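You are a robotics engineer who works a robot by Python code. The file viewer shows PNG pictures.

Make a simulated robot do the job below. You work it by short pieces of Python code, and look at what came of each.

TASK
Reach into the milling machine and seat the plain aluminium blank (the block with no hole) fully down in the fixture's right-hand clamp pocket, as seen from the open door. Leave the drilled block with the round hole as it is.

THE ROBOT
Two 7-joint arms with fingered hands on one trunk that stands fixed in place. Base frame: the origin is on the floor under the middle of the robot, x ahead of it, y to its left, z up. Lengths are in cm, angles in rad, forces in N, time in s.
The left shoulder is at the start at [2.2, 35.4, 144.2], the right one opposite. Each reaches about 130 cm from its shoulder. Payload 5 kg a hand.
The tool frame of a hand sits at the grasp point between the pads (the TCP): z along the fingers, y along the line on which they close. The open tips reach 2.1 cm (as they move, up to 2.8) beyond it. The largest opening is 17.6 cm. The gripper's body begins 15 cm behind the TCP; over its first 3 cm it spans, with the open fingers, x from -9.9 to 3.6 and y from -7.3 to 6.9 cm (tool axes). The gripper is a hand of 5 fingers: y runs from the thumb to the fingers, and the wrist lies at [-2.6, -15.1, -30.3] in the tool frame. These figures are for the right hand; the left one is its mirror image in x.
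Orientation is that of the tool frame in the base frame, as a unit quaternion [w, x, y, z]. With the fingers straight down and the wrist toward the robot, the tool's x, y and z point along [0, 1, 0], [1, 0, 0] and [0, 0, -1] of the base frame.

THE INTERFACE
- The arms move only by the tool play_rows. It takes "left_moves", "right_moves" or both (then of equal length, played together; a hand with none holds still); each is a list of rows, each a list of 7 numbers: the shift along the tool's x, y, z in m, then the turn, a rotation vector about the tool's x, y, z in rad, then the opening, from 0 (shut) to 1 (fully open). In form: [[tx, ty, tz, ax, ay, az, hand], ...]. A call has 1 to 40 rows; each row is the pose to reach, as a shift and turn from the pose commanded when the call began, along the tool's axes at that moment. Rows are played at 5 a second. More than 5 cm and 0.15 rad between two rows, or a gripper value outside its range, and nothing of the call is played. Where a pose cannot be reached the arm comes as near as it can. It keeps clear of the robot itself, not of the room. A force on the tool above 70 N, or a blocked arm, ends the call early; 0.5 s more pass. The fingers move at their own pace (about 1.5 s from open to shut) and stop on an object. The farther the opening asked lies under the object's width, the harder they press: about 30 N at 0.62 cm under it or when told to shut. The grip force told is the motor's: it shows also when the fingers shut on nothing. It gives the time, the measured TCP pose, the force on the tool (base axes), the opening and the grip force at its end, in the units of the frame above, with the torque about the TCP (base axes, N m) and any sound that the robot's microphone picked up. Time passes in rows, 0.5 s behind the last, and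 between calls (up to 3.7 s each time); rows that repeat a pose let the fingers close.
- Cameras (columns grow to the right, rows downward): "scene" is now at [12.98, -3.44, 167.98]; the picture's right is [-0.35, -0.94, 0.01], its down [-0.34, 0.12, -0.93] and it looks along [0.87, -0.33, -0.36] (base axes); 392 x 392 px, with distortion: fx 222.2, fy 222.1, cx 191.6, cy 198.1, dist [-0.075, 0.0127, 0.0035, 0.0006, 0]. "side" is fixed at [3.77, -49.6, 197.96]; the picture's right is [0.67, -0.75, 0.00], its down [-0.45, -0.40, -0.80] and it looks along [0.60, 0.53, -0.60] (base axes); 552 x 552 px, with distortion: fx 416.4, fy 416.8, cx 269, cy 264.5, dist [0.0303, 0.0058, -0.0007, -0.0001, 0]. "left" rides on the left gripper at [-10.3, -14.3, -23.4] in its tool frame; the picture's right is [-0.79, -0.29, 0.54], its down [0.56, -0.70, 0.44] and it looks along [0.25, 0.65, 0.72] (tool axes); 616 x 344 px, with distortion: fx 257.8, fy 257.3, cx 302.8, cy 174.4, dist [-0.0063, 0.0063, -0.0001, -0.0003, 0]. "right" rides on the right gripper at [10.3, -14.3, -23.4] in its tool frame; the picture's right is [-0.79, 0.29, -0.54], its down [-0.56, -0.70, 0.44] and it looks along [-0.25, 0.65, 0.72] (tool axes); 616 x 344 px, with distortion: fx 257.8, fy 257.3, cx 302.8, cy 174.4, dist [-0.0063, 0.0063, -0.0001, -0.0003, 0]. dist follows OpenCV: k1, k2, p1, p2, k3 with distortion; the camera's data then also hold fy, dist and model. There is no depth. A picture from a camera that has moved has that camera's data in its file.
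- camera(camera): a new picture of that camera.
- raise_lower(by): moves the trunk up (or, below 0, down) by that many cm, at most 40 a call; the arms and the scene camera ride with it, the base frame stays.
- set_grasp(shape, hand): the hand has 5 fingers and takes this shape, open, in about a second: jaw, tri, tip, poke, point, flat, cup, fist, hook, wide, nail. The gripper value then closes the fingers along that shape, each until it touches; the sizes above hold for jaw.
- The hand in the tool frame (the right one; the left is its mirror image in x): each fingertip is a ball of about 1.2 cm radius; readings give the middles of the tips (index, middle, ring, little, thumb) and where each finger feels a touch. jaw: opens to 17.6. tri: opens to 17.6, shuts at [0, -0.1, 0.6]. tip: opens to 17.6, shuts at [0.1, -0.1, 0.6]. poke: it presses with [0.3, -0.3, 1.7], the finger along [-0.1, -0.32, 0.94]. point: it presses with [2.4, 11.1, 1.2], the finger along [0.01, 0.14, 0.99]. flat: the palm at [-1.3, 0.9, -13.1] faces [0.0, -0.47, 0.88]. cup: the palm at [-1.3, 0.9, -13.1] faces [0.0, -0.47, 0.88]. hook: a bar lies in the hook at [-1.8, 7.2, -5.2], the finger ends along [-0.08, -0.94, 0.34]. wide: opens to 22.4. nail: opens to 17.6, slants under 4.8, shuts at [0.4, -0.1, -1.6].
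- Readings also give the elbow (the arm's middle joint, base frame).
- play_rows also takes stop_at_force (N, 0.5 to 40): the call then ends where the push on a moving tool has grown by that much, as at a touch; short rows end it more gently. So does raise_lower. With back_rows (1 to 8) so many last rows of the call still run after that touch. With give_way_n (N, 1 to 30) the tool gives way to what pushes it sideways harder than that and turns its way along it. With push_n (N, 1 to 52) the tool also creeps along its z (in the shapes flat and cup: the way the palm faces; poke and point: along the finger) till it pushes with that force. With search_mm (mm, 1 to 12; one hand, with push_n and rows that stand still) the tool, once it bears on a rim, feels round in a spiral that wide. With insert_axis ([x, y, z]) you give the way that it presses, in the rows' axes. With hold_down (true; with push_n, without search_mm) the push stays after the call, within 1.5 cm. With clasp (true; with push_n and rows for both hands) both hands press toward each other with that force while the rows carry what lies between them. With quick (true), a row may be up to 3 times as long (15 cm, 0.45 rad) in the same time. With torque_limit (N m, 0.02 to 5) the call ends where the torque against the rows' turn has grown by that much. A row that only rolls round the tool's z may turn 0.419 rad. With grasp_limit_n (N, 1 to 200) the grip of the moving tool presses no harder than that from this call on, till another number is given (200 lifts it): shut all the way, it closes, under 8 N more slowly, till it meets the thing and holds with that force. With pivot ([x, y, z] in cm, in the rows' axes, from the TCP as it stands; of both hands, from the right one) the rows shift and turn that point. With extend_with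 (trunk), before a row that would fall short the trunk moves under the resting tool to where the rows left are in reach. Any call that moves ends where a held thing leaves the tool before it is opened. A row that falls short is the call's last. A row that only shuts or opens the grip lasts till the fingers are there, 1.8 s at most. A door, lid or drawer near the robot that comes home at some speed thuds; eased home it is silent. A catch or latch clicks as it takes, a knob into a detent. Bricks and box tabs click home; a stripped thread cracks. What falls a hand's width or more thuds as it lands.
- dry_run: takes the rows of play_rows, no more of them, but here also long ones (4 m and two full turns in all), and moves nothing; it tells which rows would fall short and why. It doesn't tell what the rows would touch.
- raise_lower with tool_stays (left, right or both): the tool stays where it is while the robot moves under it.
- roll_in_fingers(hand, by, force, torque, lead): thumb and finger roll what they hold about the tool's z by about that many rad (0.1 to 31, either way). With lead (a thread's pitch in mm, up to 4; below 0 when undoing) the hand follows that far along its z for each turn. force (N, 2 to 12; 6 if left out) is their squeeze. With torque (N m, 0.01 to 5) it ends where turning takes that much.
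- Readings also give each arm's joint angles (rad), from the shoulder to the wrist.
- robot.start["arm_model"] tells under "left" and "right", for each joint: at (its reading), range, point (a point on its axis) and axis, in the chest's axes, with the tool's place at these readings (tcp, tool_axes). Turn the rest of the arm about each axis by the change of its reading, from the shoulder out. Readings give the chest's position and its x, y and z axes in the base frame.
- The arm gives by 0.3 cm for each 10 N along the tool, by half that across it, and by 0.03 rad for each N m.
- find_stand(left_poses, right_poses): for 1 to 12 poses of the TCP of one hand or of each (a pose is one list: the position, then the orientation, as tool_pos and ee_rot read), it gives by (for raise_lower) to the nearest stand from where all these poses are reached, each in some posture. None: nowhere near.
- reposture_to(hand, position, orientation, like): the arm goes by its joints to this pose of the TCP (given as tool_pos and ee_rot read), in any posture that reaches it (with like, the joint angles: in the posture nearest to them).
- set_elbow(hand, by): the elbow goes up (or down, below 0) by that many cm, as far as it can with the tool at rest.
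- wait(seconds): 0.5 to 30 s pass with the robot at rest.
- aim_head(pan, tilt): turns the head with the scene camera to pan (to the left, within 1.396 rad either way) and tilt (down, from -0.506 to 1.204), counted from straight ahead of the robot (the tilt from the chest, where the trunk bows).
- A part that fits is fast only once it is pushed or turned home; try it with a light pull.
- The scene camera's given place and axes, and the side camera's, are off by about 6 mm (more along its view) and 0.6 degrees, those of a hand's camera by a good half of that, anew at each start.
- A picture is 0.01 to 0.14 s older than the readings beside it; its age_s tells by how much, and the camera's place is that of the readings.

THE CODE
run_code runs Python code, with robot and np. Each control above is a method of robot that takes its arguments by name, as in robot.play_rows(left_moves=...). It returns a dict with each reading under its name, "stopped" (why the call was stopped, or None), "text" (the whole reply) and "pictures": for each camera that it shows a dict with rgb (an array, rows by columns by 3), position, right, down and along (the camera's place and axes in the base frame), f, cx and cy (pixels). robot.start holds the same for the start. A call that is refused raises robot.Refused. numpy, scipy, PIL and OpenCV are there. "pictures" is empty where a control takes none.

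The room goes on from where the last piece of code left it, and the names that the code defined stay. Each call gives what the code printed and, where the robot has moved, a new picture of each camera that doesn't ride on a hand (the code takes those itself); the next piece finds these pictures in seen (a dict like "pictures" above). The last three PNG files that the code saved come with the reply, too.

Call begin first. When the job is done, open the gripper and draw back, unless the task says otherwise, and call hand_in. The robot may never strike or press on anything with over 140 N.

Request:
begin()

```text
The code runs in /workdir/runs/start0.
time_s: 0.0
left_tool_pos: [38.17, 48.38, 155.06]
left_ee_rot: [0.0, 0.707, 0.707, 0.0]
left_force: [0.4, 0.3, 0.7]
left_ft_torque: [-0.01, 0.02, 0.0]
left_finger_gap: 17.55
left_grasp_force: 0.1
left_shape: jaw
left_fingertips: [[-1.09, 9.98, 0.57], [1.84, 9.93, 0.7], [4.74, 10.16, 0.03], [7.49, 9.75, -3.22], [0.04, -10.15, 0.4]]
left_joint angles: [0.602, 1.962, 0.401, 2.255, 2.075, -1.564, 0.773]
left_elbow: [-6.05, 80.86, 162.73]
right_tool_pos: [48.25, -45.25, 131.4]
right_ee_rot: [0.0, 0.706, 0.708, -0.002]
right_force: [0.0, 0.9, 1.0]
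right_ft_torque: [0.01, -0.04, -0.01]
right_finger_gap: 17.57
right_grasp_force: 0.0
right_shape: jaw
right_fingertips: [[1.02, 9.98, 0.62], [-1.89, 9.96, 0.62], [-4.79, 10.12, -0.03], [-7.48, 9.87, -3.16], [0.05, -10.08, 0.41]]
right_joint angles: [1.031, 1.433, -0.412, 2.529, 1.461, -1.653, 1.005]
right_elbow: [11.24, -84.68, 142.91]
trunk travel left (down, up): [-60.0, 20.1]
chest position: [2.36, -0.04, 144.19]
chest axes: [[0.9997, -0.0001, -0.0232], [0.0, 1.0, -0.0001], [0.0232, 0.0001, 0.9997]]
head pan, tilt: [-0.356, 0.354]
at 0 s; pictures: scene, side
```

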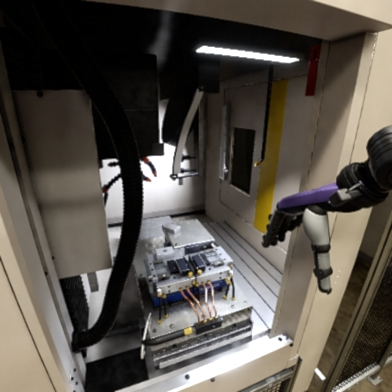

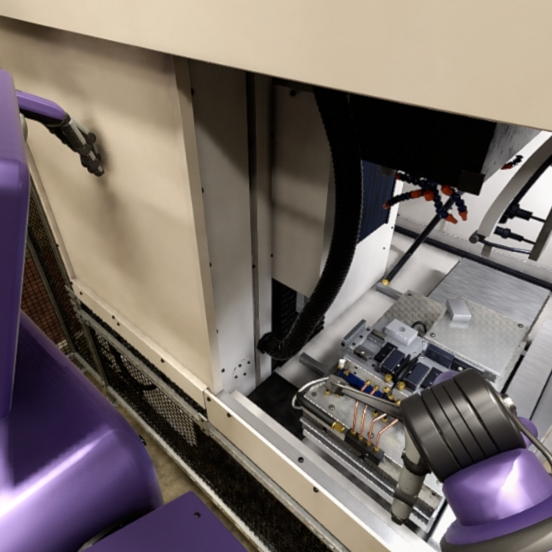

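```python
from PIL import Image
import cv2, os
print(robot.start.keys())
print(robot.start['arm_model'])
def save(img,name,box=None,scale=1):
    im=Image.fromarray(img)
    if box: im=im.crop(box)
    if scale!=1: im=im.resize((int(im.width*scale),int(im.height*scale)),Image.BICUBIC)
    im.save(name)
P=robot.start['pictures']
for k,v in P.items(): print(k,{a:b for a,b in v.items() if a!='rgb'})
save(P['scene']['rgb'],'a.png',(120,190,280,350),6)
save(P['side']['rgb'],'b.png',(320,260,552,460),4.5)
r=robot.camera(camera='right')
print(r['text'])
save(r['pictures']['right']['rgb'],'c.png',None,2)
```

```text
dict_keys(['stopped', 'text', 'time_s', 'left_tool_pos', 'left_ee_rot', 'left_force', 'left_ft_torque', 'left_finger_gap', 'left_grasp_force', 'left_shape', 'left_fingertips', 'left_joint angles', 'left_elbow', 'right_tool_pos', 'right_ee_rot', 'right_force', 'right_ft_torque', 'right_finger_gap', 'right_grasp_force', 'right_shape', 'right_fingertips', 'right_joint angles', 'right_elbow', 'trunk travel left (down, up)', 'chest position', 'chest axes', 'head pan, tilt', 'pictures', 'arm_model'])
{'left': {'at': [0.60231, 1.9621, 0.40073, 2.25514, 2.07467, -1.56312, 0.77283], 'range': [[-1.15192, 2.96706], [-0.40143, 2.56563], [-2.56563, 2.56563], [0.03491, 2.51327], [-2.86234, 2.86234], [-2.00713, 2.00713], [-3.00197, 3.00197]], 'point': [[-0.03, 26.83, 0.03], [-0.03, 35.41, 0.03], [-3.33, 49.25, 4.69], [-9.04, 81.01, 18.6], [-0.15, 72.97, 27.95], [17.39, 51.05, 41.85], [20.86, 51.06, 37.59]], 'axis': [[0.0, -1.0, -0.0001], [0.8159, 0.0, 0.5782], [0.2205, -0.9244, -0.3112], [0.8104, 0.3512, -0.469], [-0.56, 0.6997, -0.4437], [-0.5422, -0.7144, -0.4424], [-0.6308, -0.0018, 0.7759]], 'slides': [False, False, False, False, False, False, False], 'tcp': [33.57, 48.5, 12.16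], 'tool_axes': [[0.0006, 1.0, 0.0027], [0.9993, -0.0007, 0.0368], [0.0368, 0.0027, -0.9993]]}, 'right': {'at': [1.03184, 1.43361, -0.4126, 2.52898, 1.46102, -1.65265, 1.00461], 'range': [[-1.15192, 2.96706], [-0.40143, 2.56563], [-2.56563, 2.56563], [0.03491, 2.51327], [-2.86234, 2.86234], [-2.00713, 2.00713], [-3.00197, 3.00197]], 'point': [[-0.03, -26.85, 0.03], [-0.03, -35.42, 0.03], [1.74, -50.26, -1.0], [8.82, -84.67, -1.21], [16.87, -74.18, 6.29], [28.3, -47.8, 18.74], [31.76, -47.81, 14.46]], 'axis': [[0.0, -1.0, -0.0001], [-0.5011, 0.0, -0.8654], [0.1183, -0.9906, -0.0685], [-0.5843, -0.1252, 0.8018], [0.3649, 0.8419, 0.3975], [0.6564, -0.5354, 0.5315], [0.6282, -0.002, -0.778]], 'slides': [False, False, False, False, False, False, False], 'tcp': [44.38, -45.25, -11.01], 'tool_axes': [[0.0003, 1.0, -0.0024], [0.9994, -0.0003, 0.0335], [0.0335, -0.0024, -0.9994]]}}
scene {'position': array([ 12.98,  -3.44, 167.98]), 'right': array([-0.349 , -0.9371,  0.005 ]), 'down': array([-0.3376,  0.1208, -0.9335]), 'along': array([ 0.8742, -0.3275, -0.3585]), 'f': 222.2, 'cx': 191.6, 'cy': 198.1, 'fy': 222.1, 'dist': array([-0.075 ,  0.0127,  0.0035,  0.0006,  0.    ]), 'model': 'radial', 'age_s': 0.032}
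right {'position': array([ 34.14, -34.76, 154.85]), 'right': array([ 0.2885, -0.7906,  0.5401]), 'down': array([-0.7056, -0.5569, -0.4383]), 'along': array([ 0.6473, -0.2546, -0.7184]), 'f': 257.8, 'cx': 302.8, 'cy': 174.4, 'fy': 257.3, 'dist': array([-0.0063,  0.0063, -0.0001, -0.0003,  0.    ]), 'model': 'radial', 'age_s': 0.04}
left {'position': array([ 24.  ,  38.22, 178.51]), 'right': array([-0.2864, -0.7892, -0.5432]), 'down': array([-0.7024,  0.5585, -0.4411]), 'along': array([ 0.6516,  0.2552, -0.7143]), 'f': 257.8, 'cx': 302.8, 'cy': 174.4, 'fy': 257.3, 'dist': array([-0.0063,  0.0063, -0.0001, -0.0003,  0.    ]), 'model': 'radial', 'age_s': 0.043}
side {'position': array([  3.77, -49.6 , 197.96]), 'right': array([ 0.6668, -0.7452,  0.    ]), 'down': array([-0.4454, -0.3985, -0.8018]), 'along': array([ 0.5975,  0.5346, -0.5976]), 'f': 416.4, 'cx': 269.0, 'cy': 264.5, 'fy': 416.8, 'dist': array([ 0.0303,  0.0058, -0.0007, -0.0001,  0.    ]), 'model': 'radial', 'age_s': 0.026}
taken
at 0 s; pictures: a.png, b.png, c.png
```

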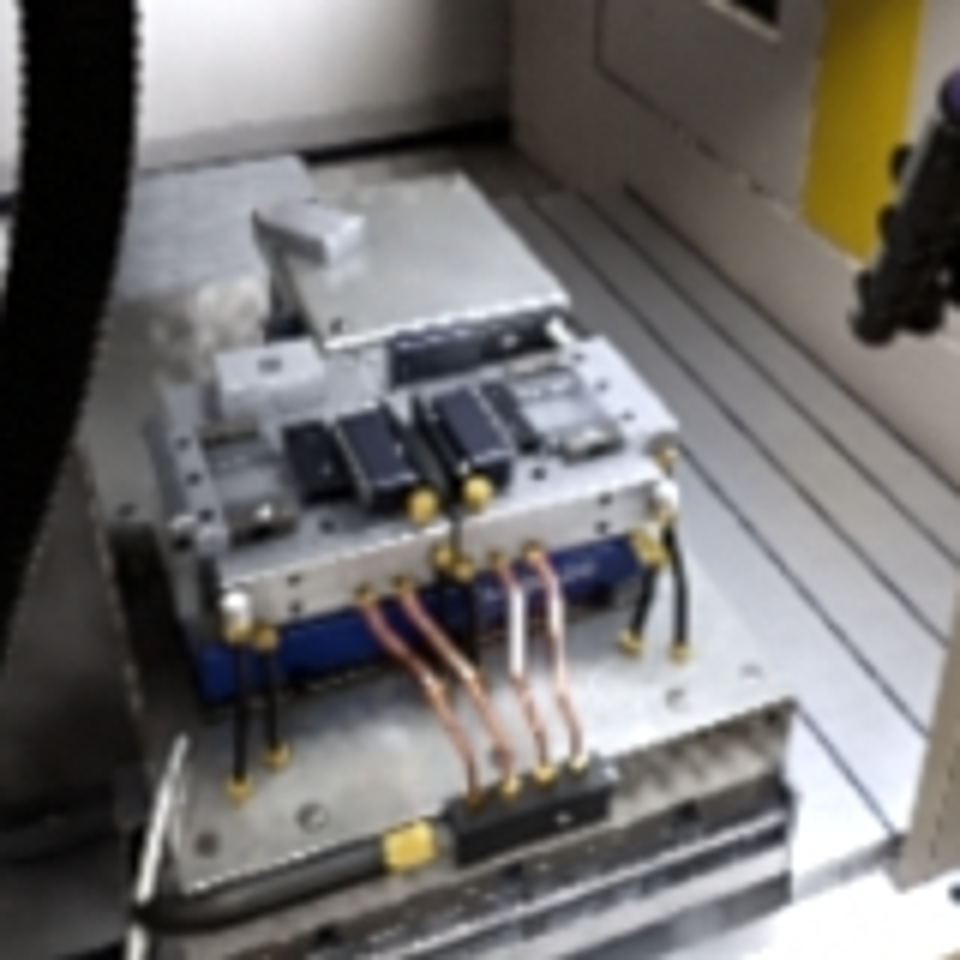

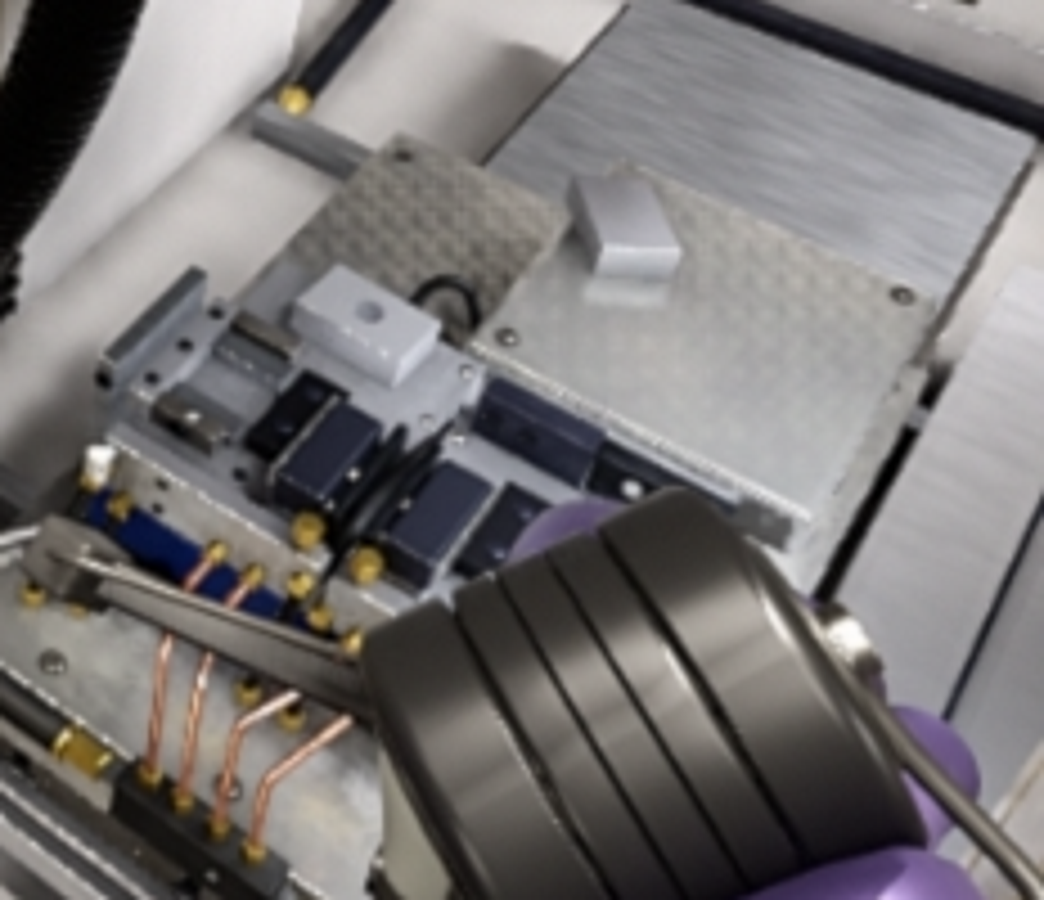

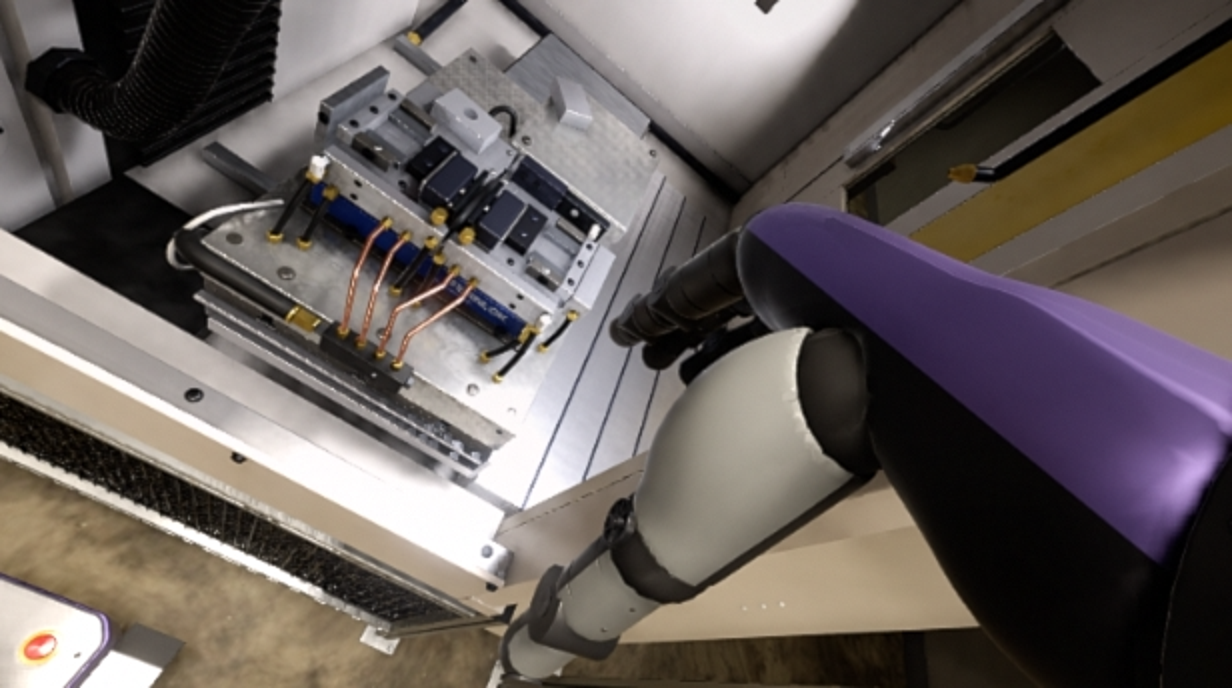

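```python
from scipy.spatial.transform import Rotation as Rot
def K(p): return np.array([[p['f'],0,p['cx']],[0,p['fy'],p['cy']],[0,0,1.]])
def Rc(p):
    M=np.array([p['right'],p['down'],p['along']]); U,S,Vt=np.linalg.svd(M); return U@Vt
def ray(p,uv):
    n=cv2.undistortPoints(np.array([[uv]],float),K(p),np.array(p['dist']))[0,0]
    d=Rc(p).T@np.array([n[0],n[1],1.]); return np.array(p['position']),d/np.linalg.norm(d)
def proj(p,X):
    X=np.atleast_2d(np.array(X,float))
    Xc=(X-p['position'])@Rc(p).T
    return cv2.projectPoints(Xc,np.zeros(3),np.zeros(3),K(p),np.array(p['dist']))[0][:,0]
def tri(obs):
    A=np.zeros((3,3));b=np.zeros(3)
    for p,uv in obs:
        o,d=ray(p,uv);M=np.eye(3)-np.outer(d,d);A+=M;b+=M@o
    X=np.linalg.solve(A,b)
    return X.round(2),[np.round(proj(p,X)[0]-uv,1).tolist() for p,uv in obs]
def onz(p,uv,z):
    o,d=ray(p,uv); return o+d*(z-o[2])/d[2]
S0,D0,H0=P['scene'],P['side'],r['pictures']['right']
sa=lambda u,v:(120+(u+.5)/6-.5,190+(v+.5)/6-.5)
sb=lambda u,v:(320+(u+.5)/4.5-.5,260+(v+.5)/4.5-.5)
sc=lambda u,v:((u+.5)/2-.5,(v+.5)/2-.5)
print('hole',tri([(S0,sa(270,366)),(D0,sb(369,311)),(H0,sc(470,114))]))
print('blank',tri([(S0,sa(310,218)),(D0,sb(626,213)),(H0,sc(574,98))]))
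print('brassL',tri([(S0,sa(423,504)),(D0,sb(308,530)),(H0,sc(438,216))]))
print('brassR',tri([(S0,sa(476,490)),(D0,sb(366,565)),(H0,sc(465,236))]))
print('whiteL',tri([(S0,sa(235,605)),(D0,sb(98,460)),(H0,sc(318,163))]))
print('whiteR',tri([(S0,sa(664,493)),(H0,sc(544,321))]))
print('screw rear plate',tri([(S0,sa(338,325)),(D0,sb(506,337)),(H0,sc(526,142))]))
print('screw2',tri([(D0,sb(902,294)),(H0,sc(653,153))]))
print('screw sill',tri([(S0,(187.5,376)),(D0,(301,459)),(H0,sc(194,394))]))
save(H0['rgb'],'c.png',(140,10,350,200),5)
save(S0['rgb'],'a.png',None,3)
save(D0['rgb'],'b.png',None,2)
```

```text
hole (array([ 92.38, -21.17, 112.18]), [[0.6, 1.3], [0.0, -1.3], [0.6, -1.0]])
blank (array([111.72, -29.57, 112.61]), [[0.5, 1.6], [-0.3, -1.4], [1.3, -1.2]])
brassL (array([ 74.94, -26.6 , 111.9 ]), [[1.0, 1.8], [0.2, -2.1], [0.6, -0.9]])
brassR (array([ 74.83, -30.1 , 112.01]), [[1.0, 1.9], [-0.1, -2.2], [1.0, -1.0]])
whiteL (array([ 73.15, -14.17, 109.56]), [[0.9, 1.6], [0.8, -2.0], [-0.5, -0.5]])
whiteR (array([ 72.73, -42.23, 110.41]), [[0.5, 0.8], [0.5, -1.5]])
screw rear plate (array([ 98.12, -28.06, 110.33]), [[0.8, 1.9], [0.1, -1.6], [0.9, -1.6]])
screw2 (array([120.27, -45.31, 108.89]), [[-0.3, -0.5], [0.1, 0.5]])
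screw sill (array([ 52.78, -17.39,  91.83]), [[0.4, 1.5], [1.1, -2.2], [-0.3, 0.9]])
at 0 s; pictures: c.png, a.png, b.png
```

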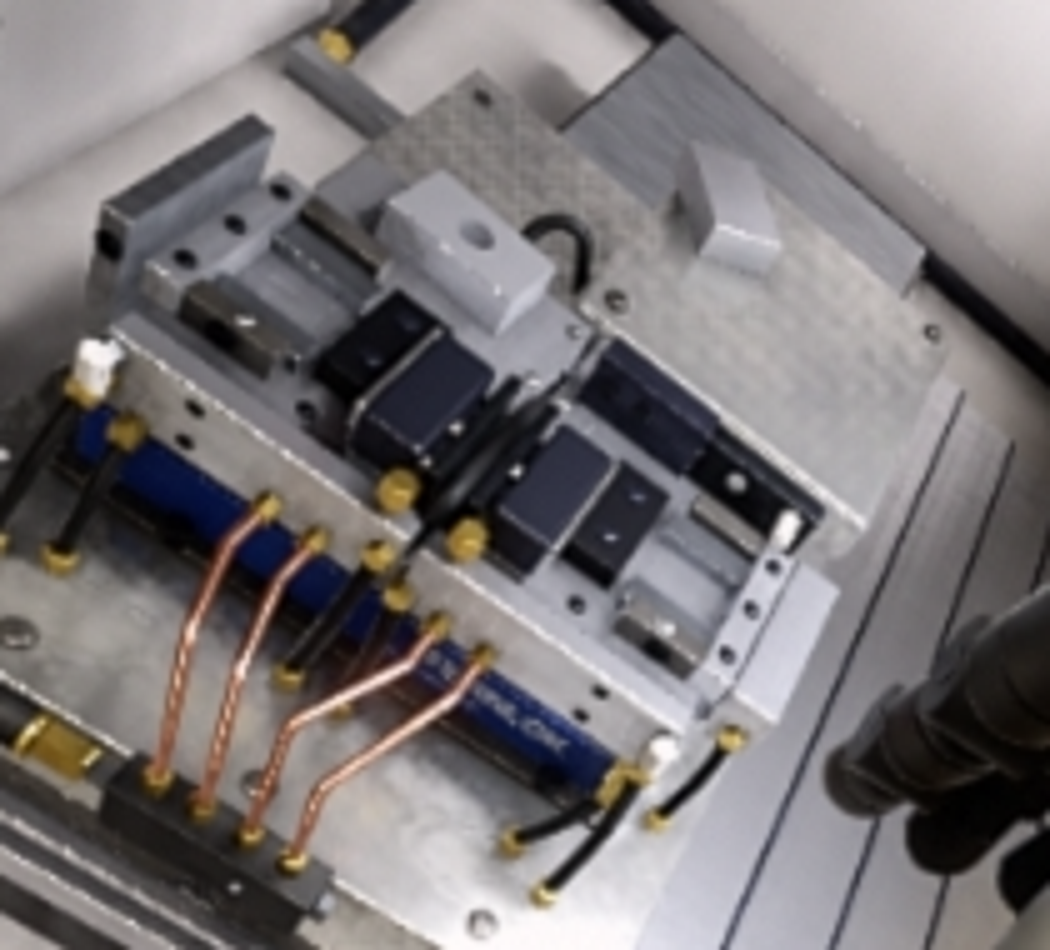

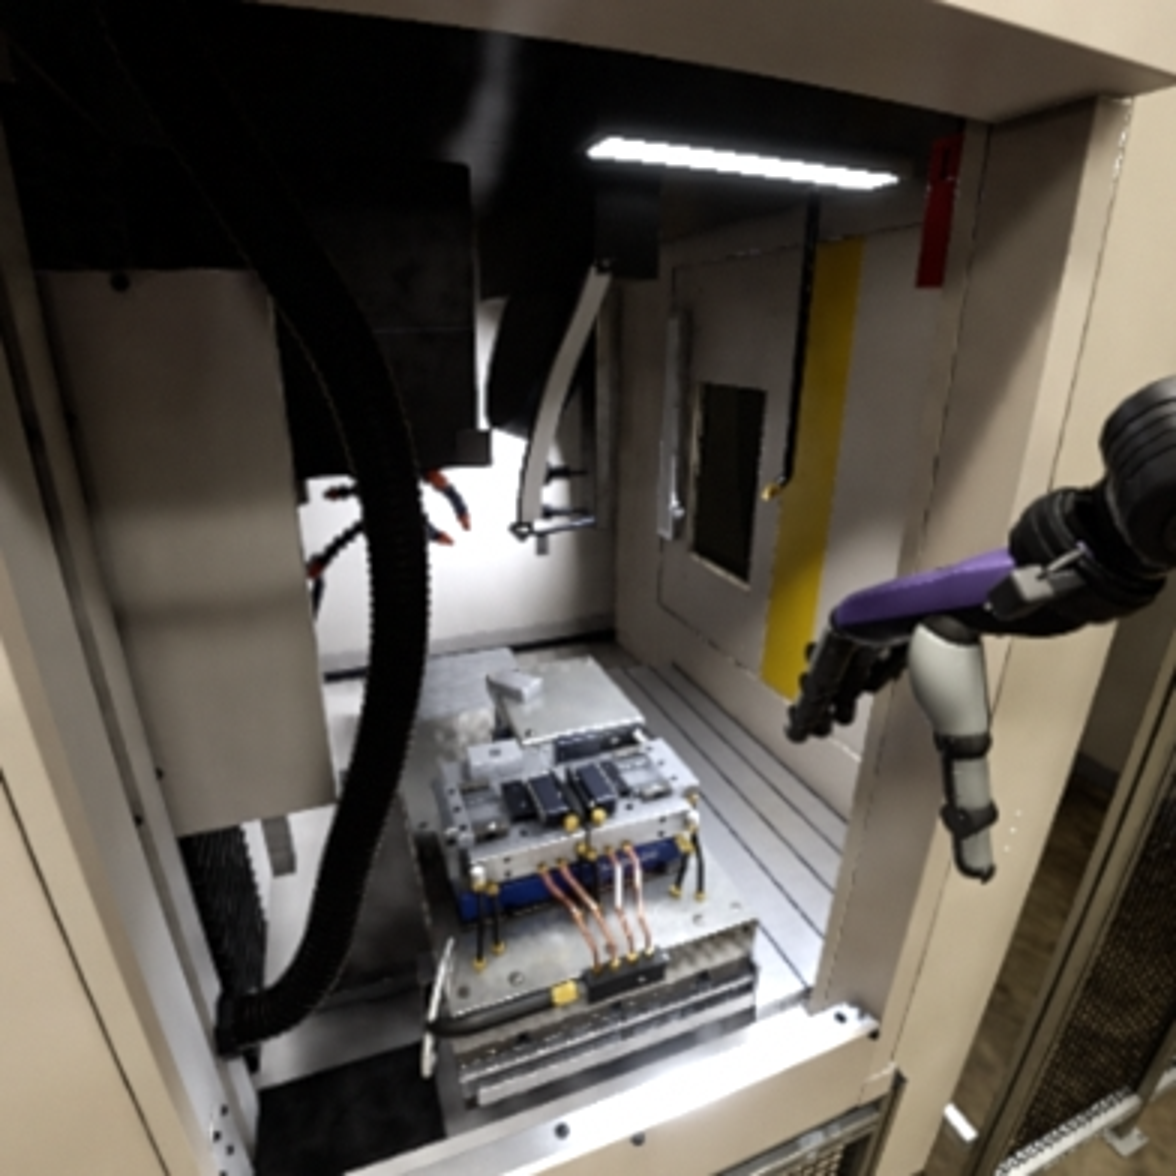

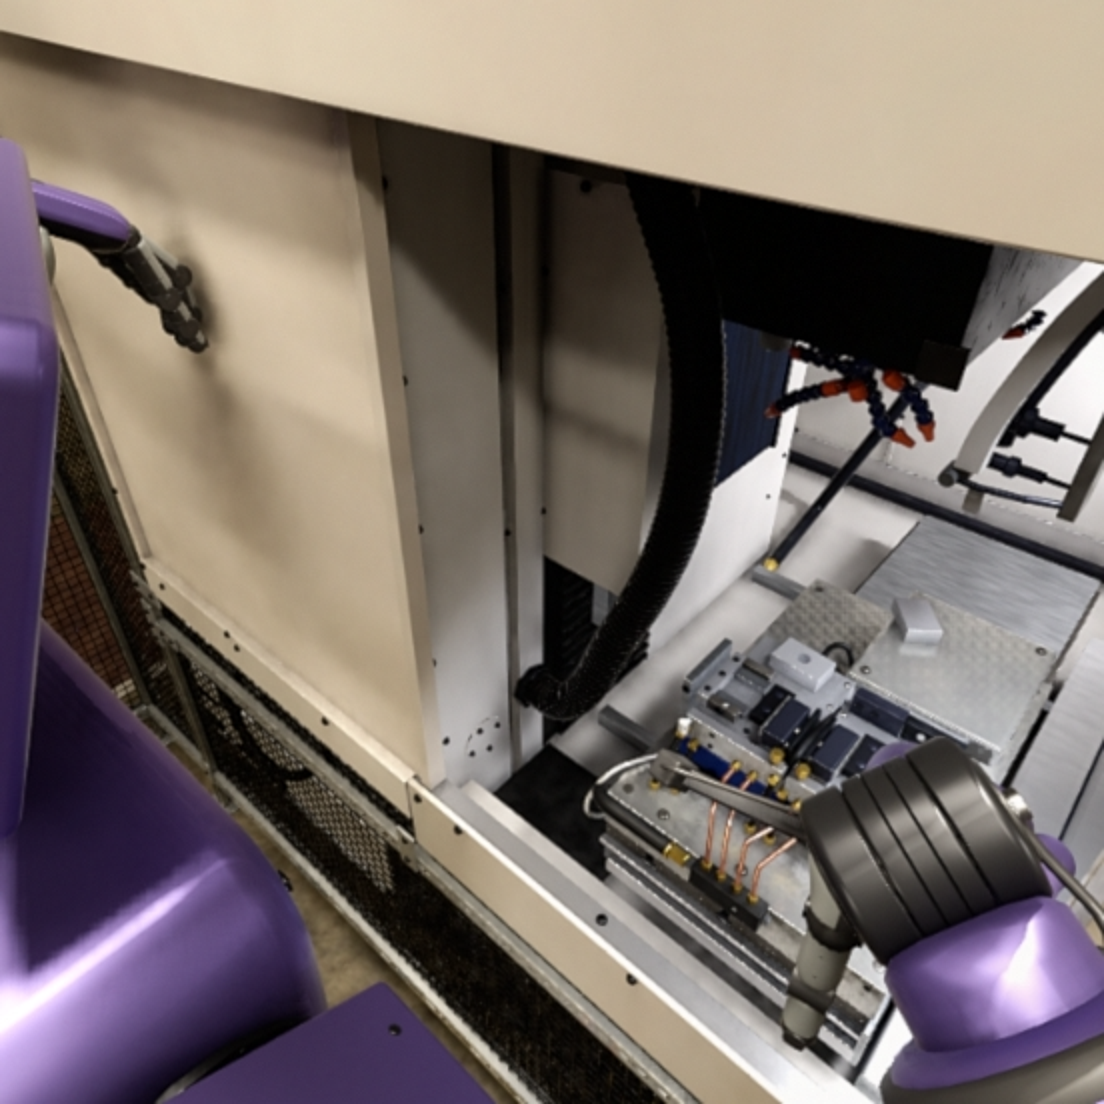

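```python
s3=lambda u,v:((u+.5)/3-.5,(v+.5)/3-.5)
print('nozzle1',tri([(S0,s3(467,528)),(D0,sc(929,439))]))
print('nozzle2',tri([(S0,s3(452,543)),(D0,sc(912,444))]))
print('nozzle3',tri([(S0,s3(310,576)),(D0,sc(768,413))]))
print('head corner',tri([(S0,s3(490,463)),(D0,sc(958,390))]))
print('head corner top',tri([(S0,s3(490,431)),(D0,sc(970,349))]))
print('bar end',tri([(S0,s3(522,530)),(D0,sc(950,476))]))
print('brass nozzle',tri([(S0,s3(768,492)),(H0,sc(958,174))]))
print('sill right screw',tri([(S0,s3(841,1016)),(H0,sc(487,551))]))
print('hose end',tri([(S0,s3(235,1020)),(D0,sc(535,688)),(H0,sc(55,78))]))
print('panel corner',tri([(S0,s3(176,836)),(D0,sc(544,556))]))
for nm,uv in [('jamb bottom inner',s3(812,1003)),('jamb bottom outer',s3(880,1035))]:
    print(nm,onz(S0,uv,92))
def onx(p,uv,x):
    o,d=ray(p,uv); return o+d*(x-o[0])/d[0]
def ony(p,uv,y):
    o,d=ray(p,uv); return o+d*(y-o[1])/d[1]
print('jamb top',onx(S0,s3(1097,100),50),ony(S0,s3(990,122),-54))
print('left jamb',onz(D0,sc(430,785),92),onz(D0,sc(500,790),92))
print('lintel',onx(D0,sc(350,110),45),onx(D0,sc(1100,258),45),onx(S0,s3(1160,85),45))
for u,v in [(422,600),(410,450),(420,700),(380,850),(350,310)]:
    o,d=ray(S0,s3(u,v)); print([ (o+d*(x-o[0])/d[0]).round(0).tolist() for x in (60,70,80)],[ (proj(D0,o+d*(x-o[0])/d[0])[0]*2).round(0).tolist() for x in (60,70,80)])
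```

```text
nozzle1 (array([112.98, -23.03, 140.08]), [[0.7, 1.0], [-0.3, -2.0]])
nozzle2 (array([114.63, -20.75, 137.52]), [[0.5, 0.7], [-0.2, -1.5]])
nozzle3 (array([114.07,   1.02, 134.78]), [[0.6, 0.8], [-0.3, -1.4]])
head corner (array([106.92, -25.79, 150.91]), [[1.0, 1.4], [-0.5, -3.0]])
head corner top (array([106.99, -25.74, 155.79]), [[0.5, 0.7], [-0.3, -1.4]])
bar end (array([102.85, -29.12, 141.75]), [[0.8, 1.2], [-0.3, -2.5]])
brass nozzle (array([118.17, -81.96, 140.27]), [[-0.6, 1.5], [3.7, -1.3]])
sill right screw (array([ 52.4 , -52.33,  93.56]), [[-0.2, -0.2], [0.0, 0.4]])
hose end (array([74.92, 15.16, 94.24]), [[1.3, 2.0], [-0.7, -2.3], [2.0, 0.1]])
panel corner (array([ 79.42,  16.98, 118.52]), [[1.1, 1.5], [-0.1, -2.0]])
jamb bottom inner [ 55.93561696 -51.21287508  92.        ]
jamb bottom outer [ 49.36762021 -56.0869457   92.        ]
jamb top [ 50.         -56.68082914 185.73665899] [ 56.56442637 -54.         185.41751383]
left jamb [50.89369398 14.47892033 92.        ] [57.26756273  6.00084987 92.        ]
lintel [ 45.           5.79131416 185.74818457] [ 45.         -43.71901801 186.04055175] [ 45.         -55.33035329 185.1331947 ]
[[60.0, -9.0, 150.0], [70.0, -10.0, 146.0], [80.0, -11.0, 142.0]] [[609.0, 502.0], [671.0, 496.0], [724.0, 490.0]]
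[[60.0, -9.0, 161.0], [70.0, -10.0, 160.0], [80.0, -11.0, 158.0]] [[614.0, 403.0], [684.0, 385.0], [744.0, 368.0]]
[[60.0, -8.0, 142.0], [70.0, -9.0, 136.0], [80.0, -10.0, 130.0]] [[599.0, 562.0], [656.0, 563.0], [704.0, 564.0]]
[[60.0, -4.0, 128.0], [70.0, -4.0, 119.0], [80.0, -4.0, 111.0]] [[564.0, 635.0], [612.0, 642.0], [651.0, 648.0]]
[[60.0, -6.0, 170.0], [70.0, -6.0, 171.0], [80.0, -7.0, 171.0]] [[592.0, 300.0], [663.0, 267.0], [724.0, 237.0]]
at 0 s; pictures: none, as the robot has not moved
```

```python
def vline(obs):
    A=np.zeros((2,2));b=np.zeros(2)
    for p,uv in obs:
        o,d=ray(p,uv);d2=d[:2]/np.linalg.norm(d[:2]);M=np.eye(2)-np.outer(d2,d2);A+=M;b+=M@o[:2]
    return np.linalg.solve(A,b)
print('jamb inner',vline([(S0,s3(815,990)),(S0,s3(880,620)),(H0,sc(520,508)),(H0,sc(635,460))]))
q=robot.aim_head(pan=-0.3,tilt=0.05)
print(q['text'])
S1=robot.camera(camera='scene')['pictures']['scene']
g=lambda im,ga=0.5:(255*(im/255.)**ga).astype(np.uint8)
save(g(S1['rgb']),'a.png',None,3)
save(g(D0['rgb']),'b.png',(330,100,552,330),4.5)
save(P['left']['rgb'],'c.png',None,2)
```

```text
jamb inner [ 60.42981613 -55.57716438]
time_s: 1.2
left_tool_pos: [38.25, 48.49, 154.99]
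left_ee_rot: [-0.002, 0.708, 0.707, 0.0]
left_force: [-0.1, 0.4, -0.1]
left_ft_torque: [-0.02, 0.03, 0.02]
left_finger_gap: 17.56
left_grasp_force: 0.0
left_shape: jaw
left_fingertips: [[-1.09, 9.98, 0.57], [1.84, 9.93, 0.7], [4.74, 10.16, 0.03], [7.49, 9.75, -3.22], [0.04, -10.15, 0.4]]
left_joint angles: [0.602, 1.962, 0.398, 2.257, 2.073, -1.564, 0.771]
left_elbow: [-6.63, 81.08, 162.7]
right_tool_pos: [48.21, -45.24, 131.38]
right_ee_rot: [0.0, 0.706, 0.708, -0.004]
right_force: [0.5, -0.8, 0.2]
right_ft_torque: [-0.02, 0.01, -0.01]
right_finger_gap: 17.57
right_grasp_force: 0.1
right_shape: jaw
right_fingertips: [[1.02, 9.98, 0.62], [-1.89, 9.96, 0.62], [-4.79, 10.12, -0.03], [-7.48, 9.87, -3.16], [0.05, -10.08, 0.41]]
right_joint angles: [1.03, 1.428, -0.412, 2.529, 1.459, -1.658, 1.007]
right_elbow: [11.4, -84.48, 142.4]
trunk travel left (down, up): [-60.0, 20.1]
chest position: [2.33, -0.05, 144.19]
chest axes: [[0.9997, 0.0, -0.023], [0.0, 1.0, 0.0], [0.023, 0.0, 0.9997]]
head pan, tilt: [-0.3, 0.051]
at 1 s; pictures: scene, side, a.png, b.png, c.png
```

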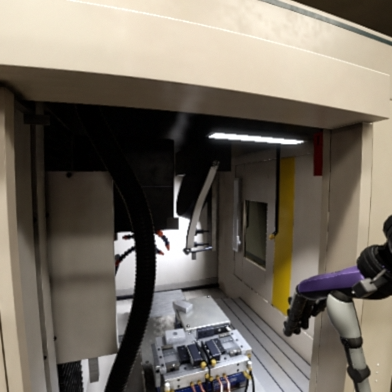

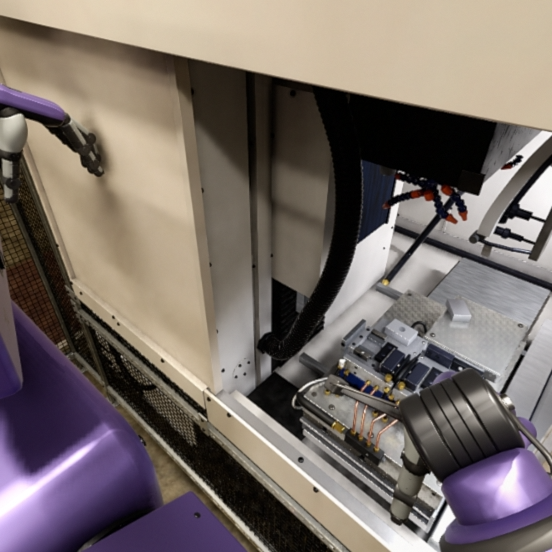

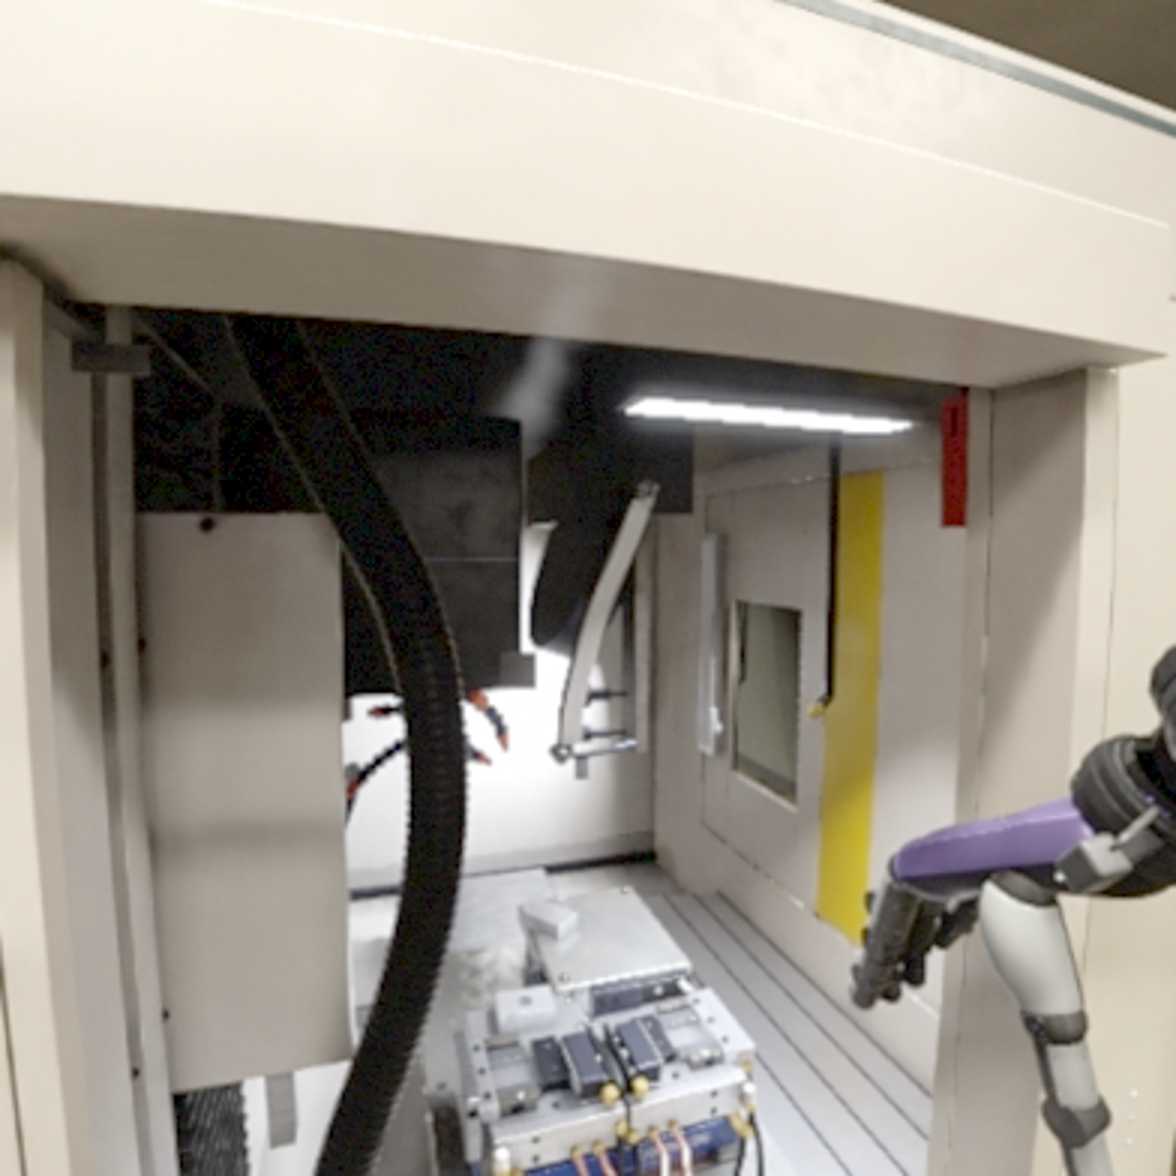

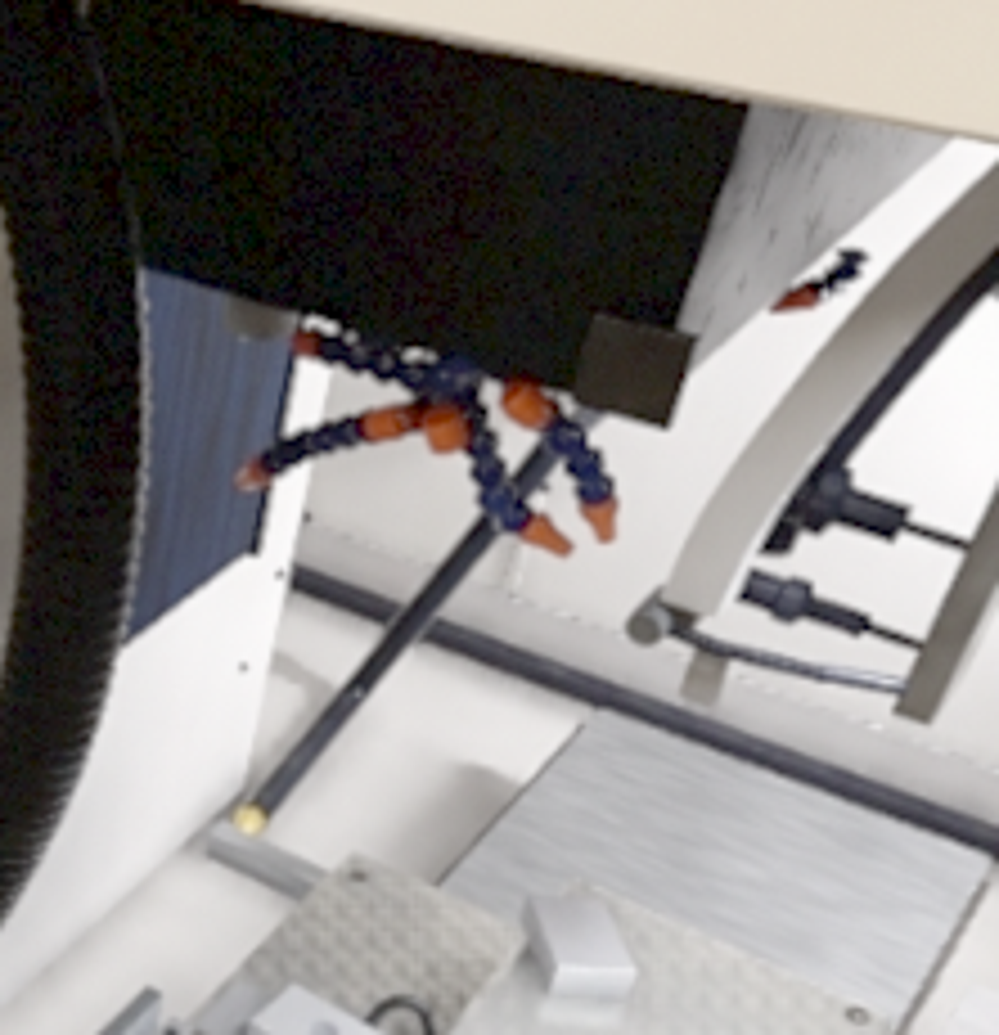

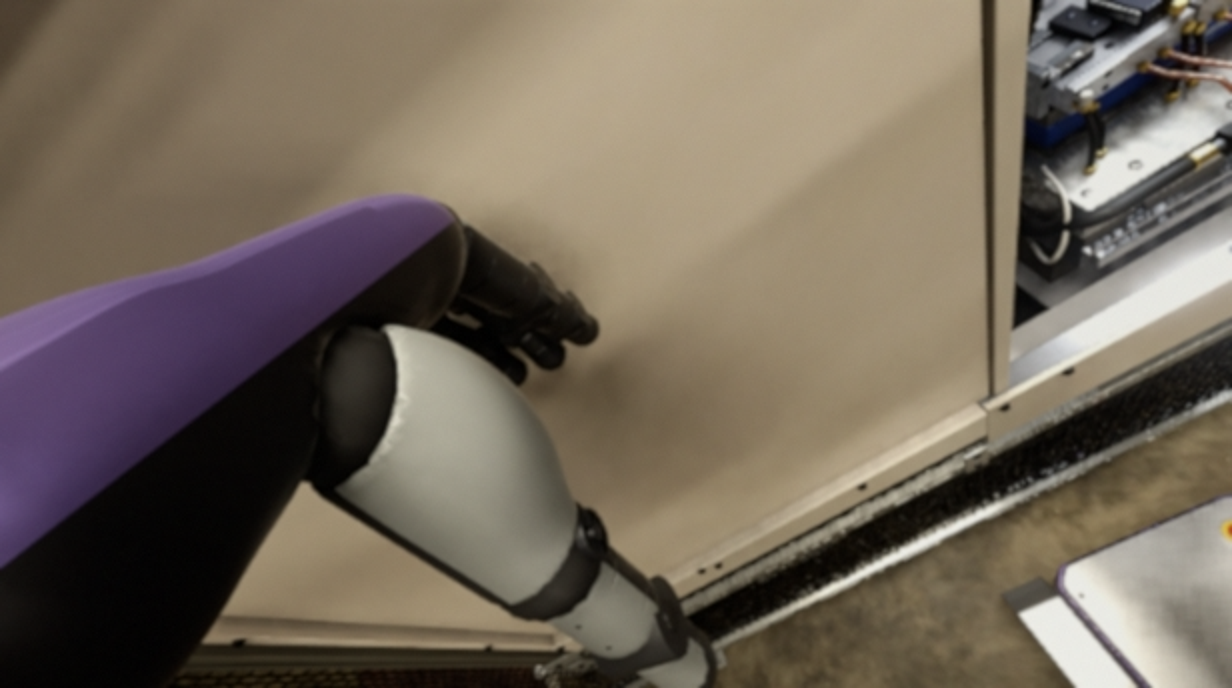

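```python
AM=robot.start['arm_model']
last=q
def RQ(qt): return Rot.from_quat([qt[1],qt[2],qt[3],qt[0]]).as_matrix()
def QR(R):
    x=Rot.from_matrix(R).as_quat(); return [float(x[3]),float(x[0]),float(x[1]),float(x[2])]
def fk(hand,qs,rd=None):
    rd=rd or last
    m=AM[hand]; C=np.array(rd['chest axes']).T; c=np.array(rd['chest position'])
    R=np.eye(3);t=np.zeros(3);pts=[];axs=[]
    for i in range(7):
        p=np.array(m['point'][i]);a=np.array(m['axis'][i]);a=a/np.linalg.norm(a)
        pts.append(c+C@(R@p+t));axs.append(C@R@a)
        Ri=Rot.from_rotvec(a*(qs[i]-m['at'][i])).as_matrix()
        t=t+R@(p-Ri@p);R=R@Ri
    tcp=c+C@(R@np.array(m['tcp'])+t);TR=C@R@np.array(m['tool_axes']).T
    return np.array(pts),tcp,TR,np.array(axs)
pts,tcp,TR,_=fk('right',last['right_joint angles']);print(pts.round(1),tcp,TR.round(3))
pts,tcp,TR,_=fk('left',last['left_joint angles']);print(pts.round(1),tcp,TR.round(3))
def pose(hand='right',rd=None):
    rd=rd or last
    return np.array(rd[hand+'_tool_pos']),RQ(rd[hand+'_ee_rot'])
def mkrows(p0,R0,p1,R1,g,step=2.5,rstep=0.08,hold=0,n=None):
    dp=R0.T@(np.array(p1)-p0); rv=Rot.from_matrix(R0.T@R1).as_rotvec()
    n=n or max(1,int(np.ceil(max(np.linalg.norm(dp)/step,np.linalg.norm(rv)/rstep))))
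    rows=[[*(dp*(i/n)/100).tolist(),*(rv*(i/n)).tolist(),float(g)] for i in range(1,n+1)]
    return rows+[rows[-1]]*hold
def show(rd,hand='right'):
    print('stopped:',rd['stopped'],'| t',rd['time_s'])
    for k in ['tool_pos','ee_rot','force','ft_torque','finger_gap','grasp_force','joint angles','elbow']:
        print('  ',k,rd.get(hand+'_'+k),end=';')
    print('  chest',rd['chest position'],rd['chest axes'][0])
    ex=[l for l in rd['text'].split('\n') if not l.startswith(('left_','right_','time_s','trunk travel','chest','head pan'))]
    if ex: print('  ',ex)
p,R=pose('left')
print(robot.dry_run(left_moves=mkrows(p,R,p+[-8,0,0],R,1))['text'])
for uv in [(571,177),(635,170),(681,247),(598,248)]: print(onz(D0,sb(*uv),112.6).round(1))
```

```text
[[  2.3 -26.9 144.2]
 [  2.3 -35.5 144.2]
 [  4.1 -50.3 143.1]
 [ 11.4 -84.7 142.6]
 [ 19.5 -74.2 150. ]
 [ 31.1 -47.8 162.2]
 [ 34.5 -47.8 157.8]] [ 46.45328825 -45.22410305 132.05279977] [[ 0.001  1.     0.008]
 [ 1.    -0.001 -0.002]
 [-0.002  0.008 -1.   ]]
[[  2.3  26.8 144.2]
 [  2.3  35.4 144.2]
 [ -0.9  49.2 149. ]
 [ -6.3  81.  163. ]
 [  2.9  72.9 172.1]
 [ 20.8  51.  185.5]
 [ 24.1  51.  181.2]] [ 36.17170943  48.52892638 155.39542542] [[ 0.001  1.     0.011]
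 [ 1.    -0.001  0.006]
 [ 0.006  0.011 -1.   ]]
every row is in reach
left fingertips at the last pose, as now bent (base frame): [[40.1, 47.4, 154.4], [40.1, 50.4, 154.3], [40.2, 53.3, 155.0], [39.9, 56.0, 158.2], [20.0, 48.6, 154.6]]
[112.3 -25.7 112.6]
[115.9 -28.6 112.6]
[110.3 -33.8 112.6]
[106.7 -29.9 112.6]
at 1 s; pictures: scene, side
```

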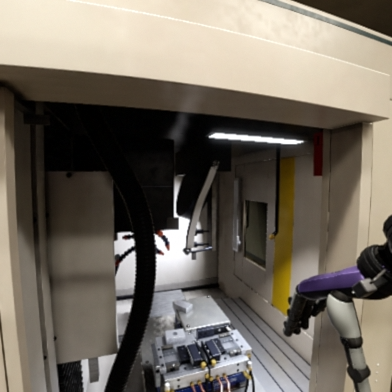

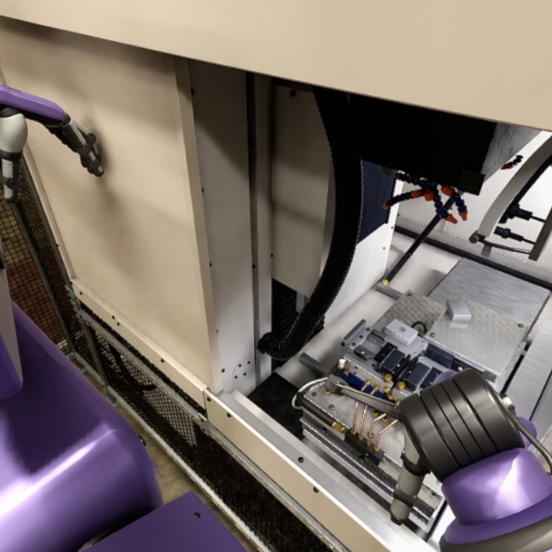

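```python
p,R=pose('left')
last=robot.play_rows(left_moves=mkrows(p,R,p+[-8,0,0],R,1,step=2))
show(last,'left');show(last)
from PIL import ImageDraw
def tips(rd=None,hand='right'):
    rd=rd or last
    p,R=pose(hand,rd); return p+np.array(rd[hand+'_fingertips'])@R.T
def overlay(pic,name,pts=None,lines=None,box=None,scale=2,gam=1.0):
    im=Image.fromarray(g(pic['rgb'],gam))
    box=box or (0,0,im.width,im.height)
    im=im.crop(box); im=im.resize((int(im.width*scale),int(im.height*scale)),Image.BICUBIC)
    d=ImageDraw.Draw(im)
    T=lambda uv:((uv[0]+.5-box[0])*scale-.5,(uv[1]+.5-box[1])*scale-.5)
    if pts is not None:
        for uv in proj(pic,pts):
            u,v=T(uv); d.ellipse((u-3,v-3,u+3,v+3),outline=(255,0,0))
    for L in (lines or []):
        d.line([T(uv) for uv in proj(pic,L)],fill=(0,255,0),width=1)
    im.save(name)
cam=lambda n:robot.camera(camera=n)['pictures'][n]
overlay(cam('side'),'a.png',tips(),box=(350,350,552,552),scale=4)
overlay(cam('scene'),'b.png',tips(),box=(250,210,392,392),scale=5)
overlay(cam('right'),'c.png',tips())
```

```text
stopped: None | t 3.3
   tool_pos [29.83, 48.63, 154.92];   ee_rot [-0.001, 0.707, 0.707, 0.001];   force [-0.7, -0.2, 0.7];   ft_torque [0.02, -0.06, 0.0];   finger_gap 17.56;   grasp_force 0.1;   joint angles [0.833, 1.873, 0.387, 2.32, 2.175, -1.744, 0.836];   elbow [-7.25, 82.75, 157.57];  chest [2.2, -0.01, 144.2] [0.9997, 0.0, -0.0228]
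   ["left joints allow a turn about the tool's z of: [2.094, -1.745]"]
stopped: None | t 3.3
   tool_pos [48.19, -45.25, 131.38];   ee_rot [0.0, 0.706, 0.708, -0.004];   force [0.0, -0.1, -0.4];   ft_torque [0.03, -0.02, 0.0];   finger_gap 17.57;   grasp_force 0.1;   joint angles [1.03, 1.428, -0.412, 2.529, 1.459, -1.658, 1.005];   elbow [11.4, -84.48, 142.4];  chest [2.2, -0.01, 144.2] [0.9997, 0.0, -0.0228]
   ["left joints allow a turn about the tool's z of: [2.094, -1.745]"]
at 3 s; pictures: scene, side, a.png, b.png, c.png
```

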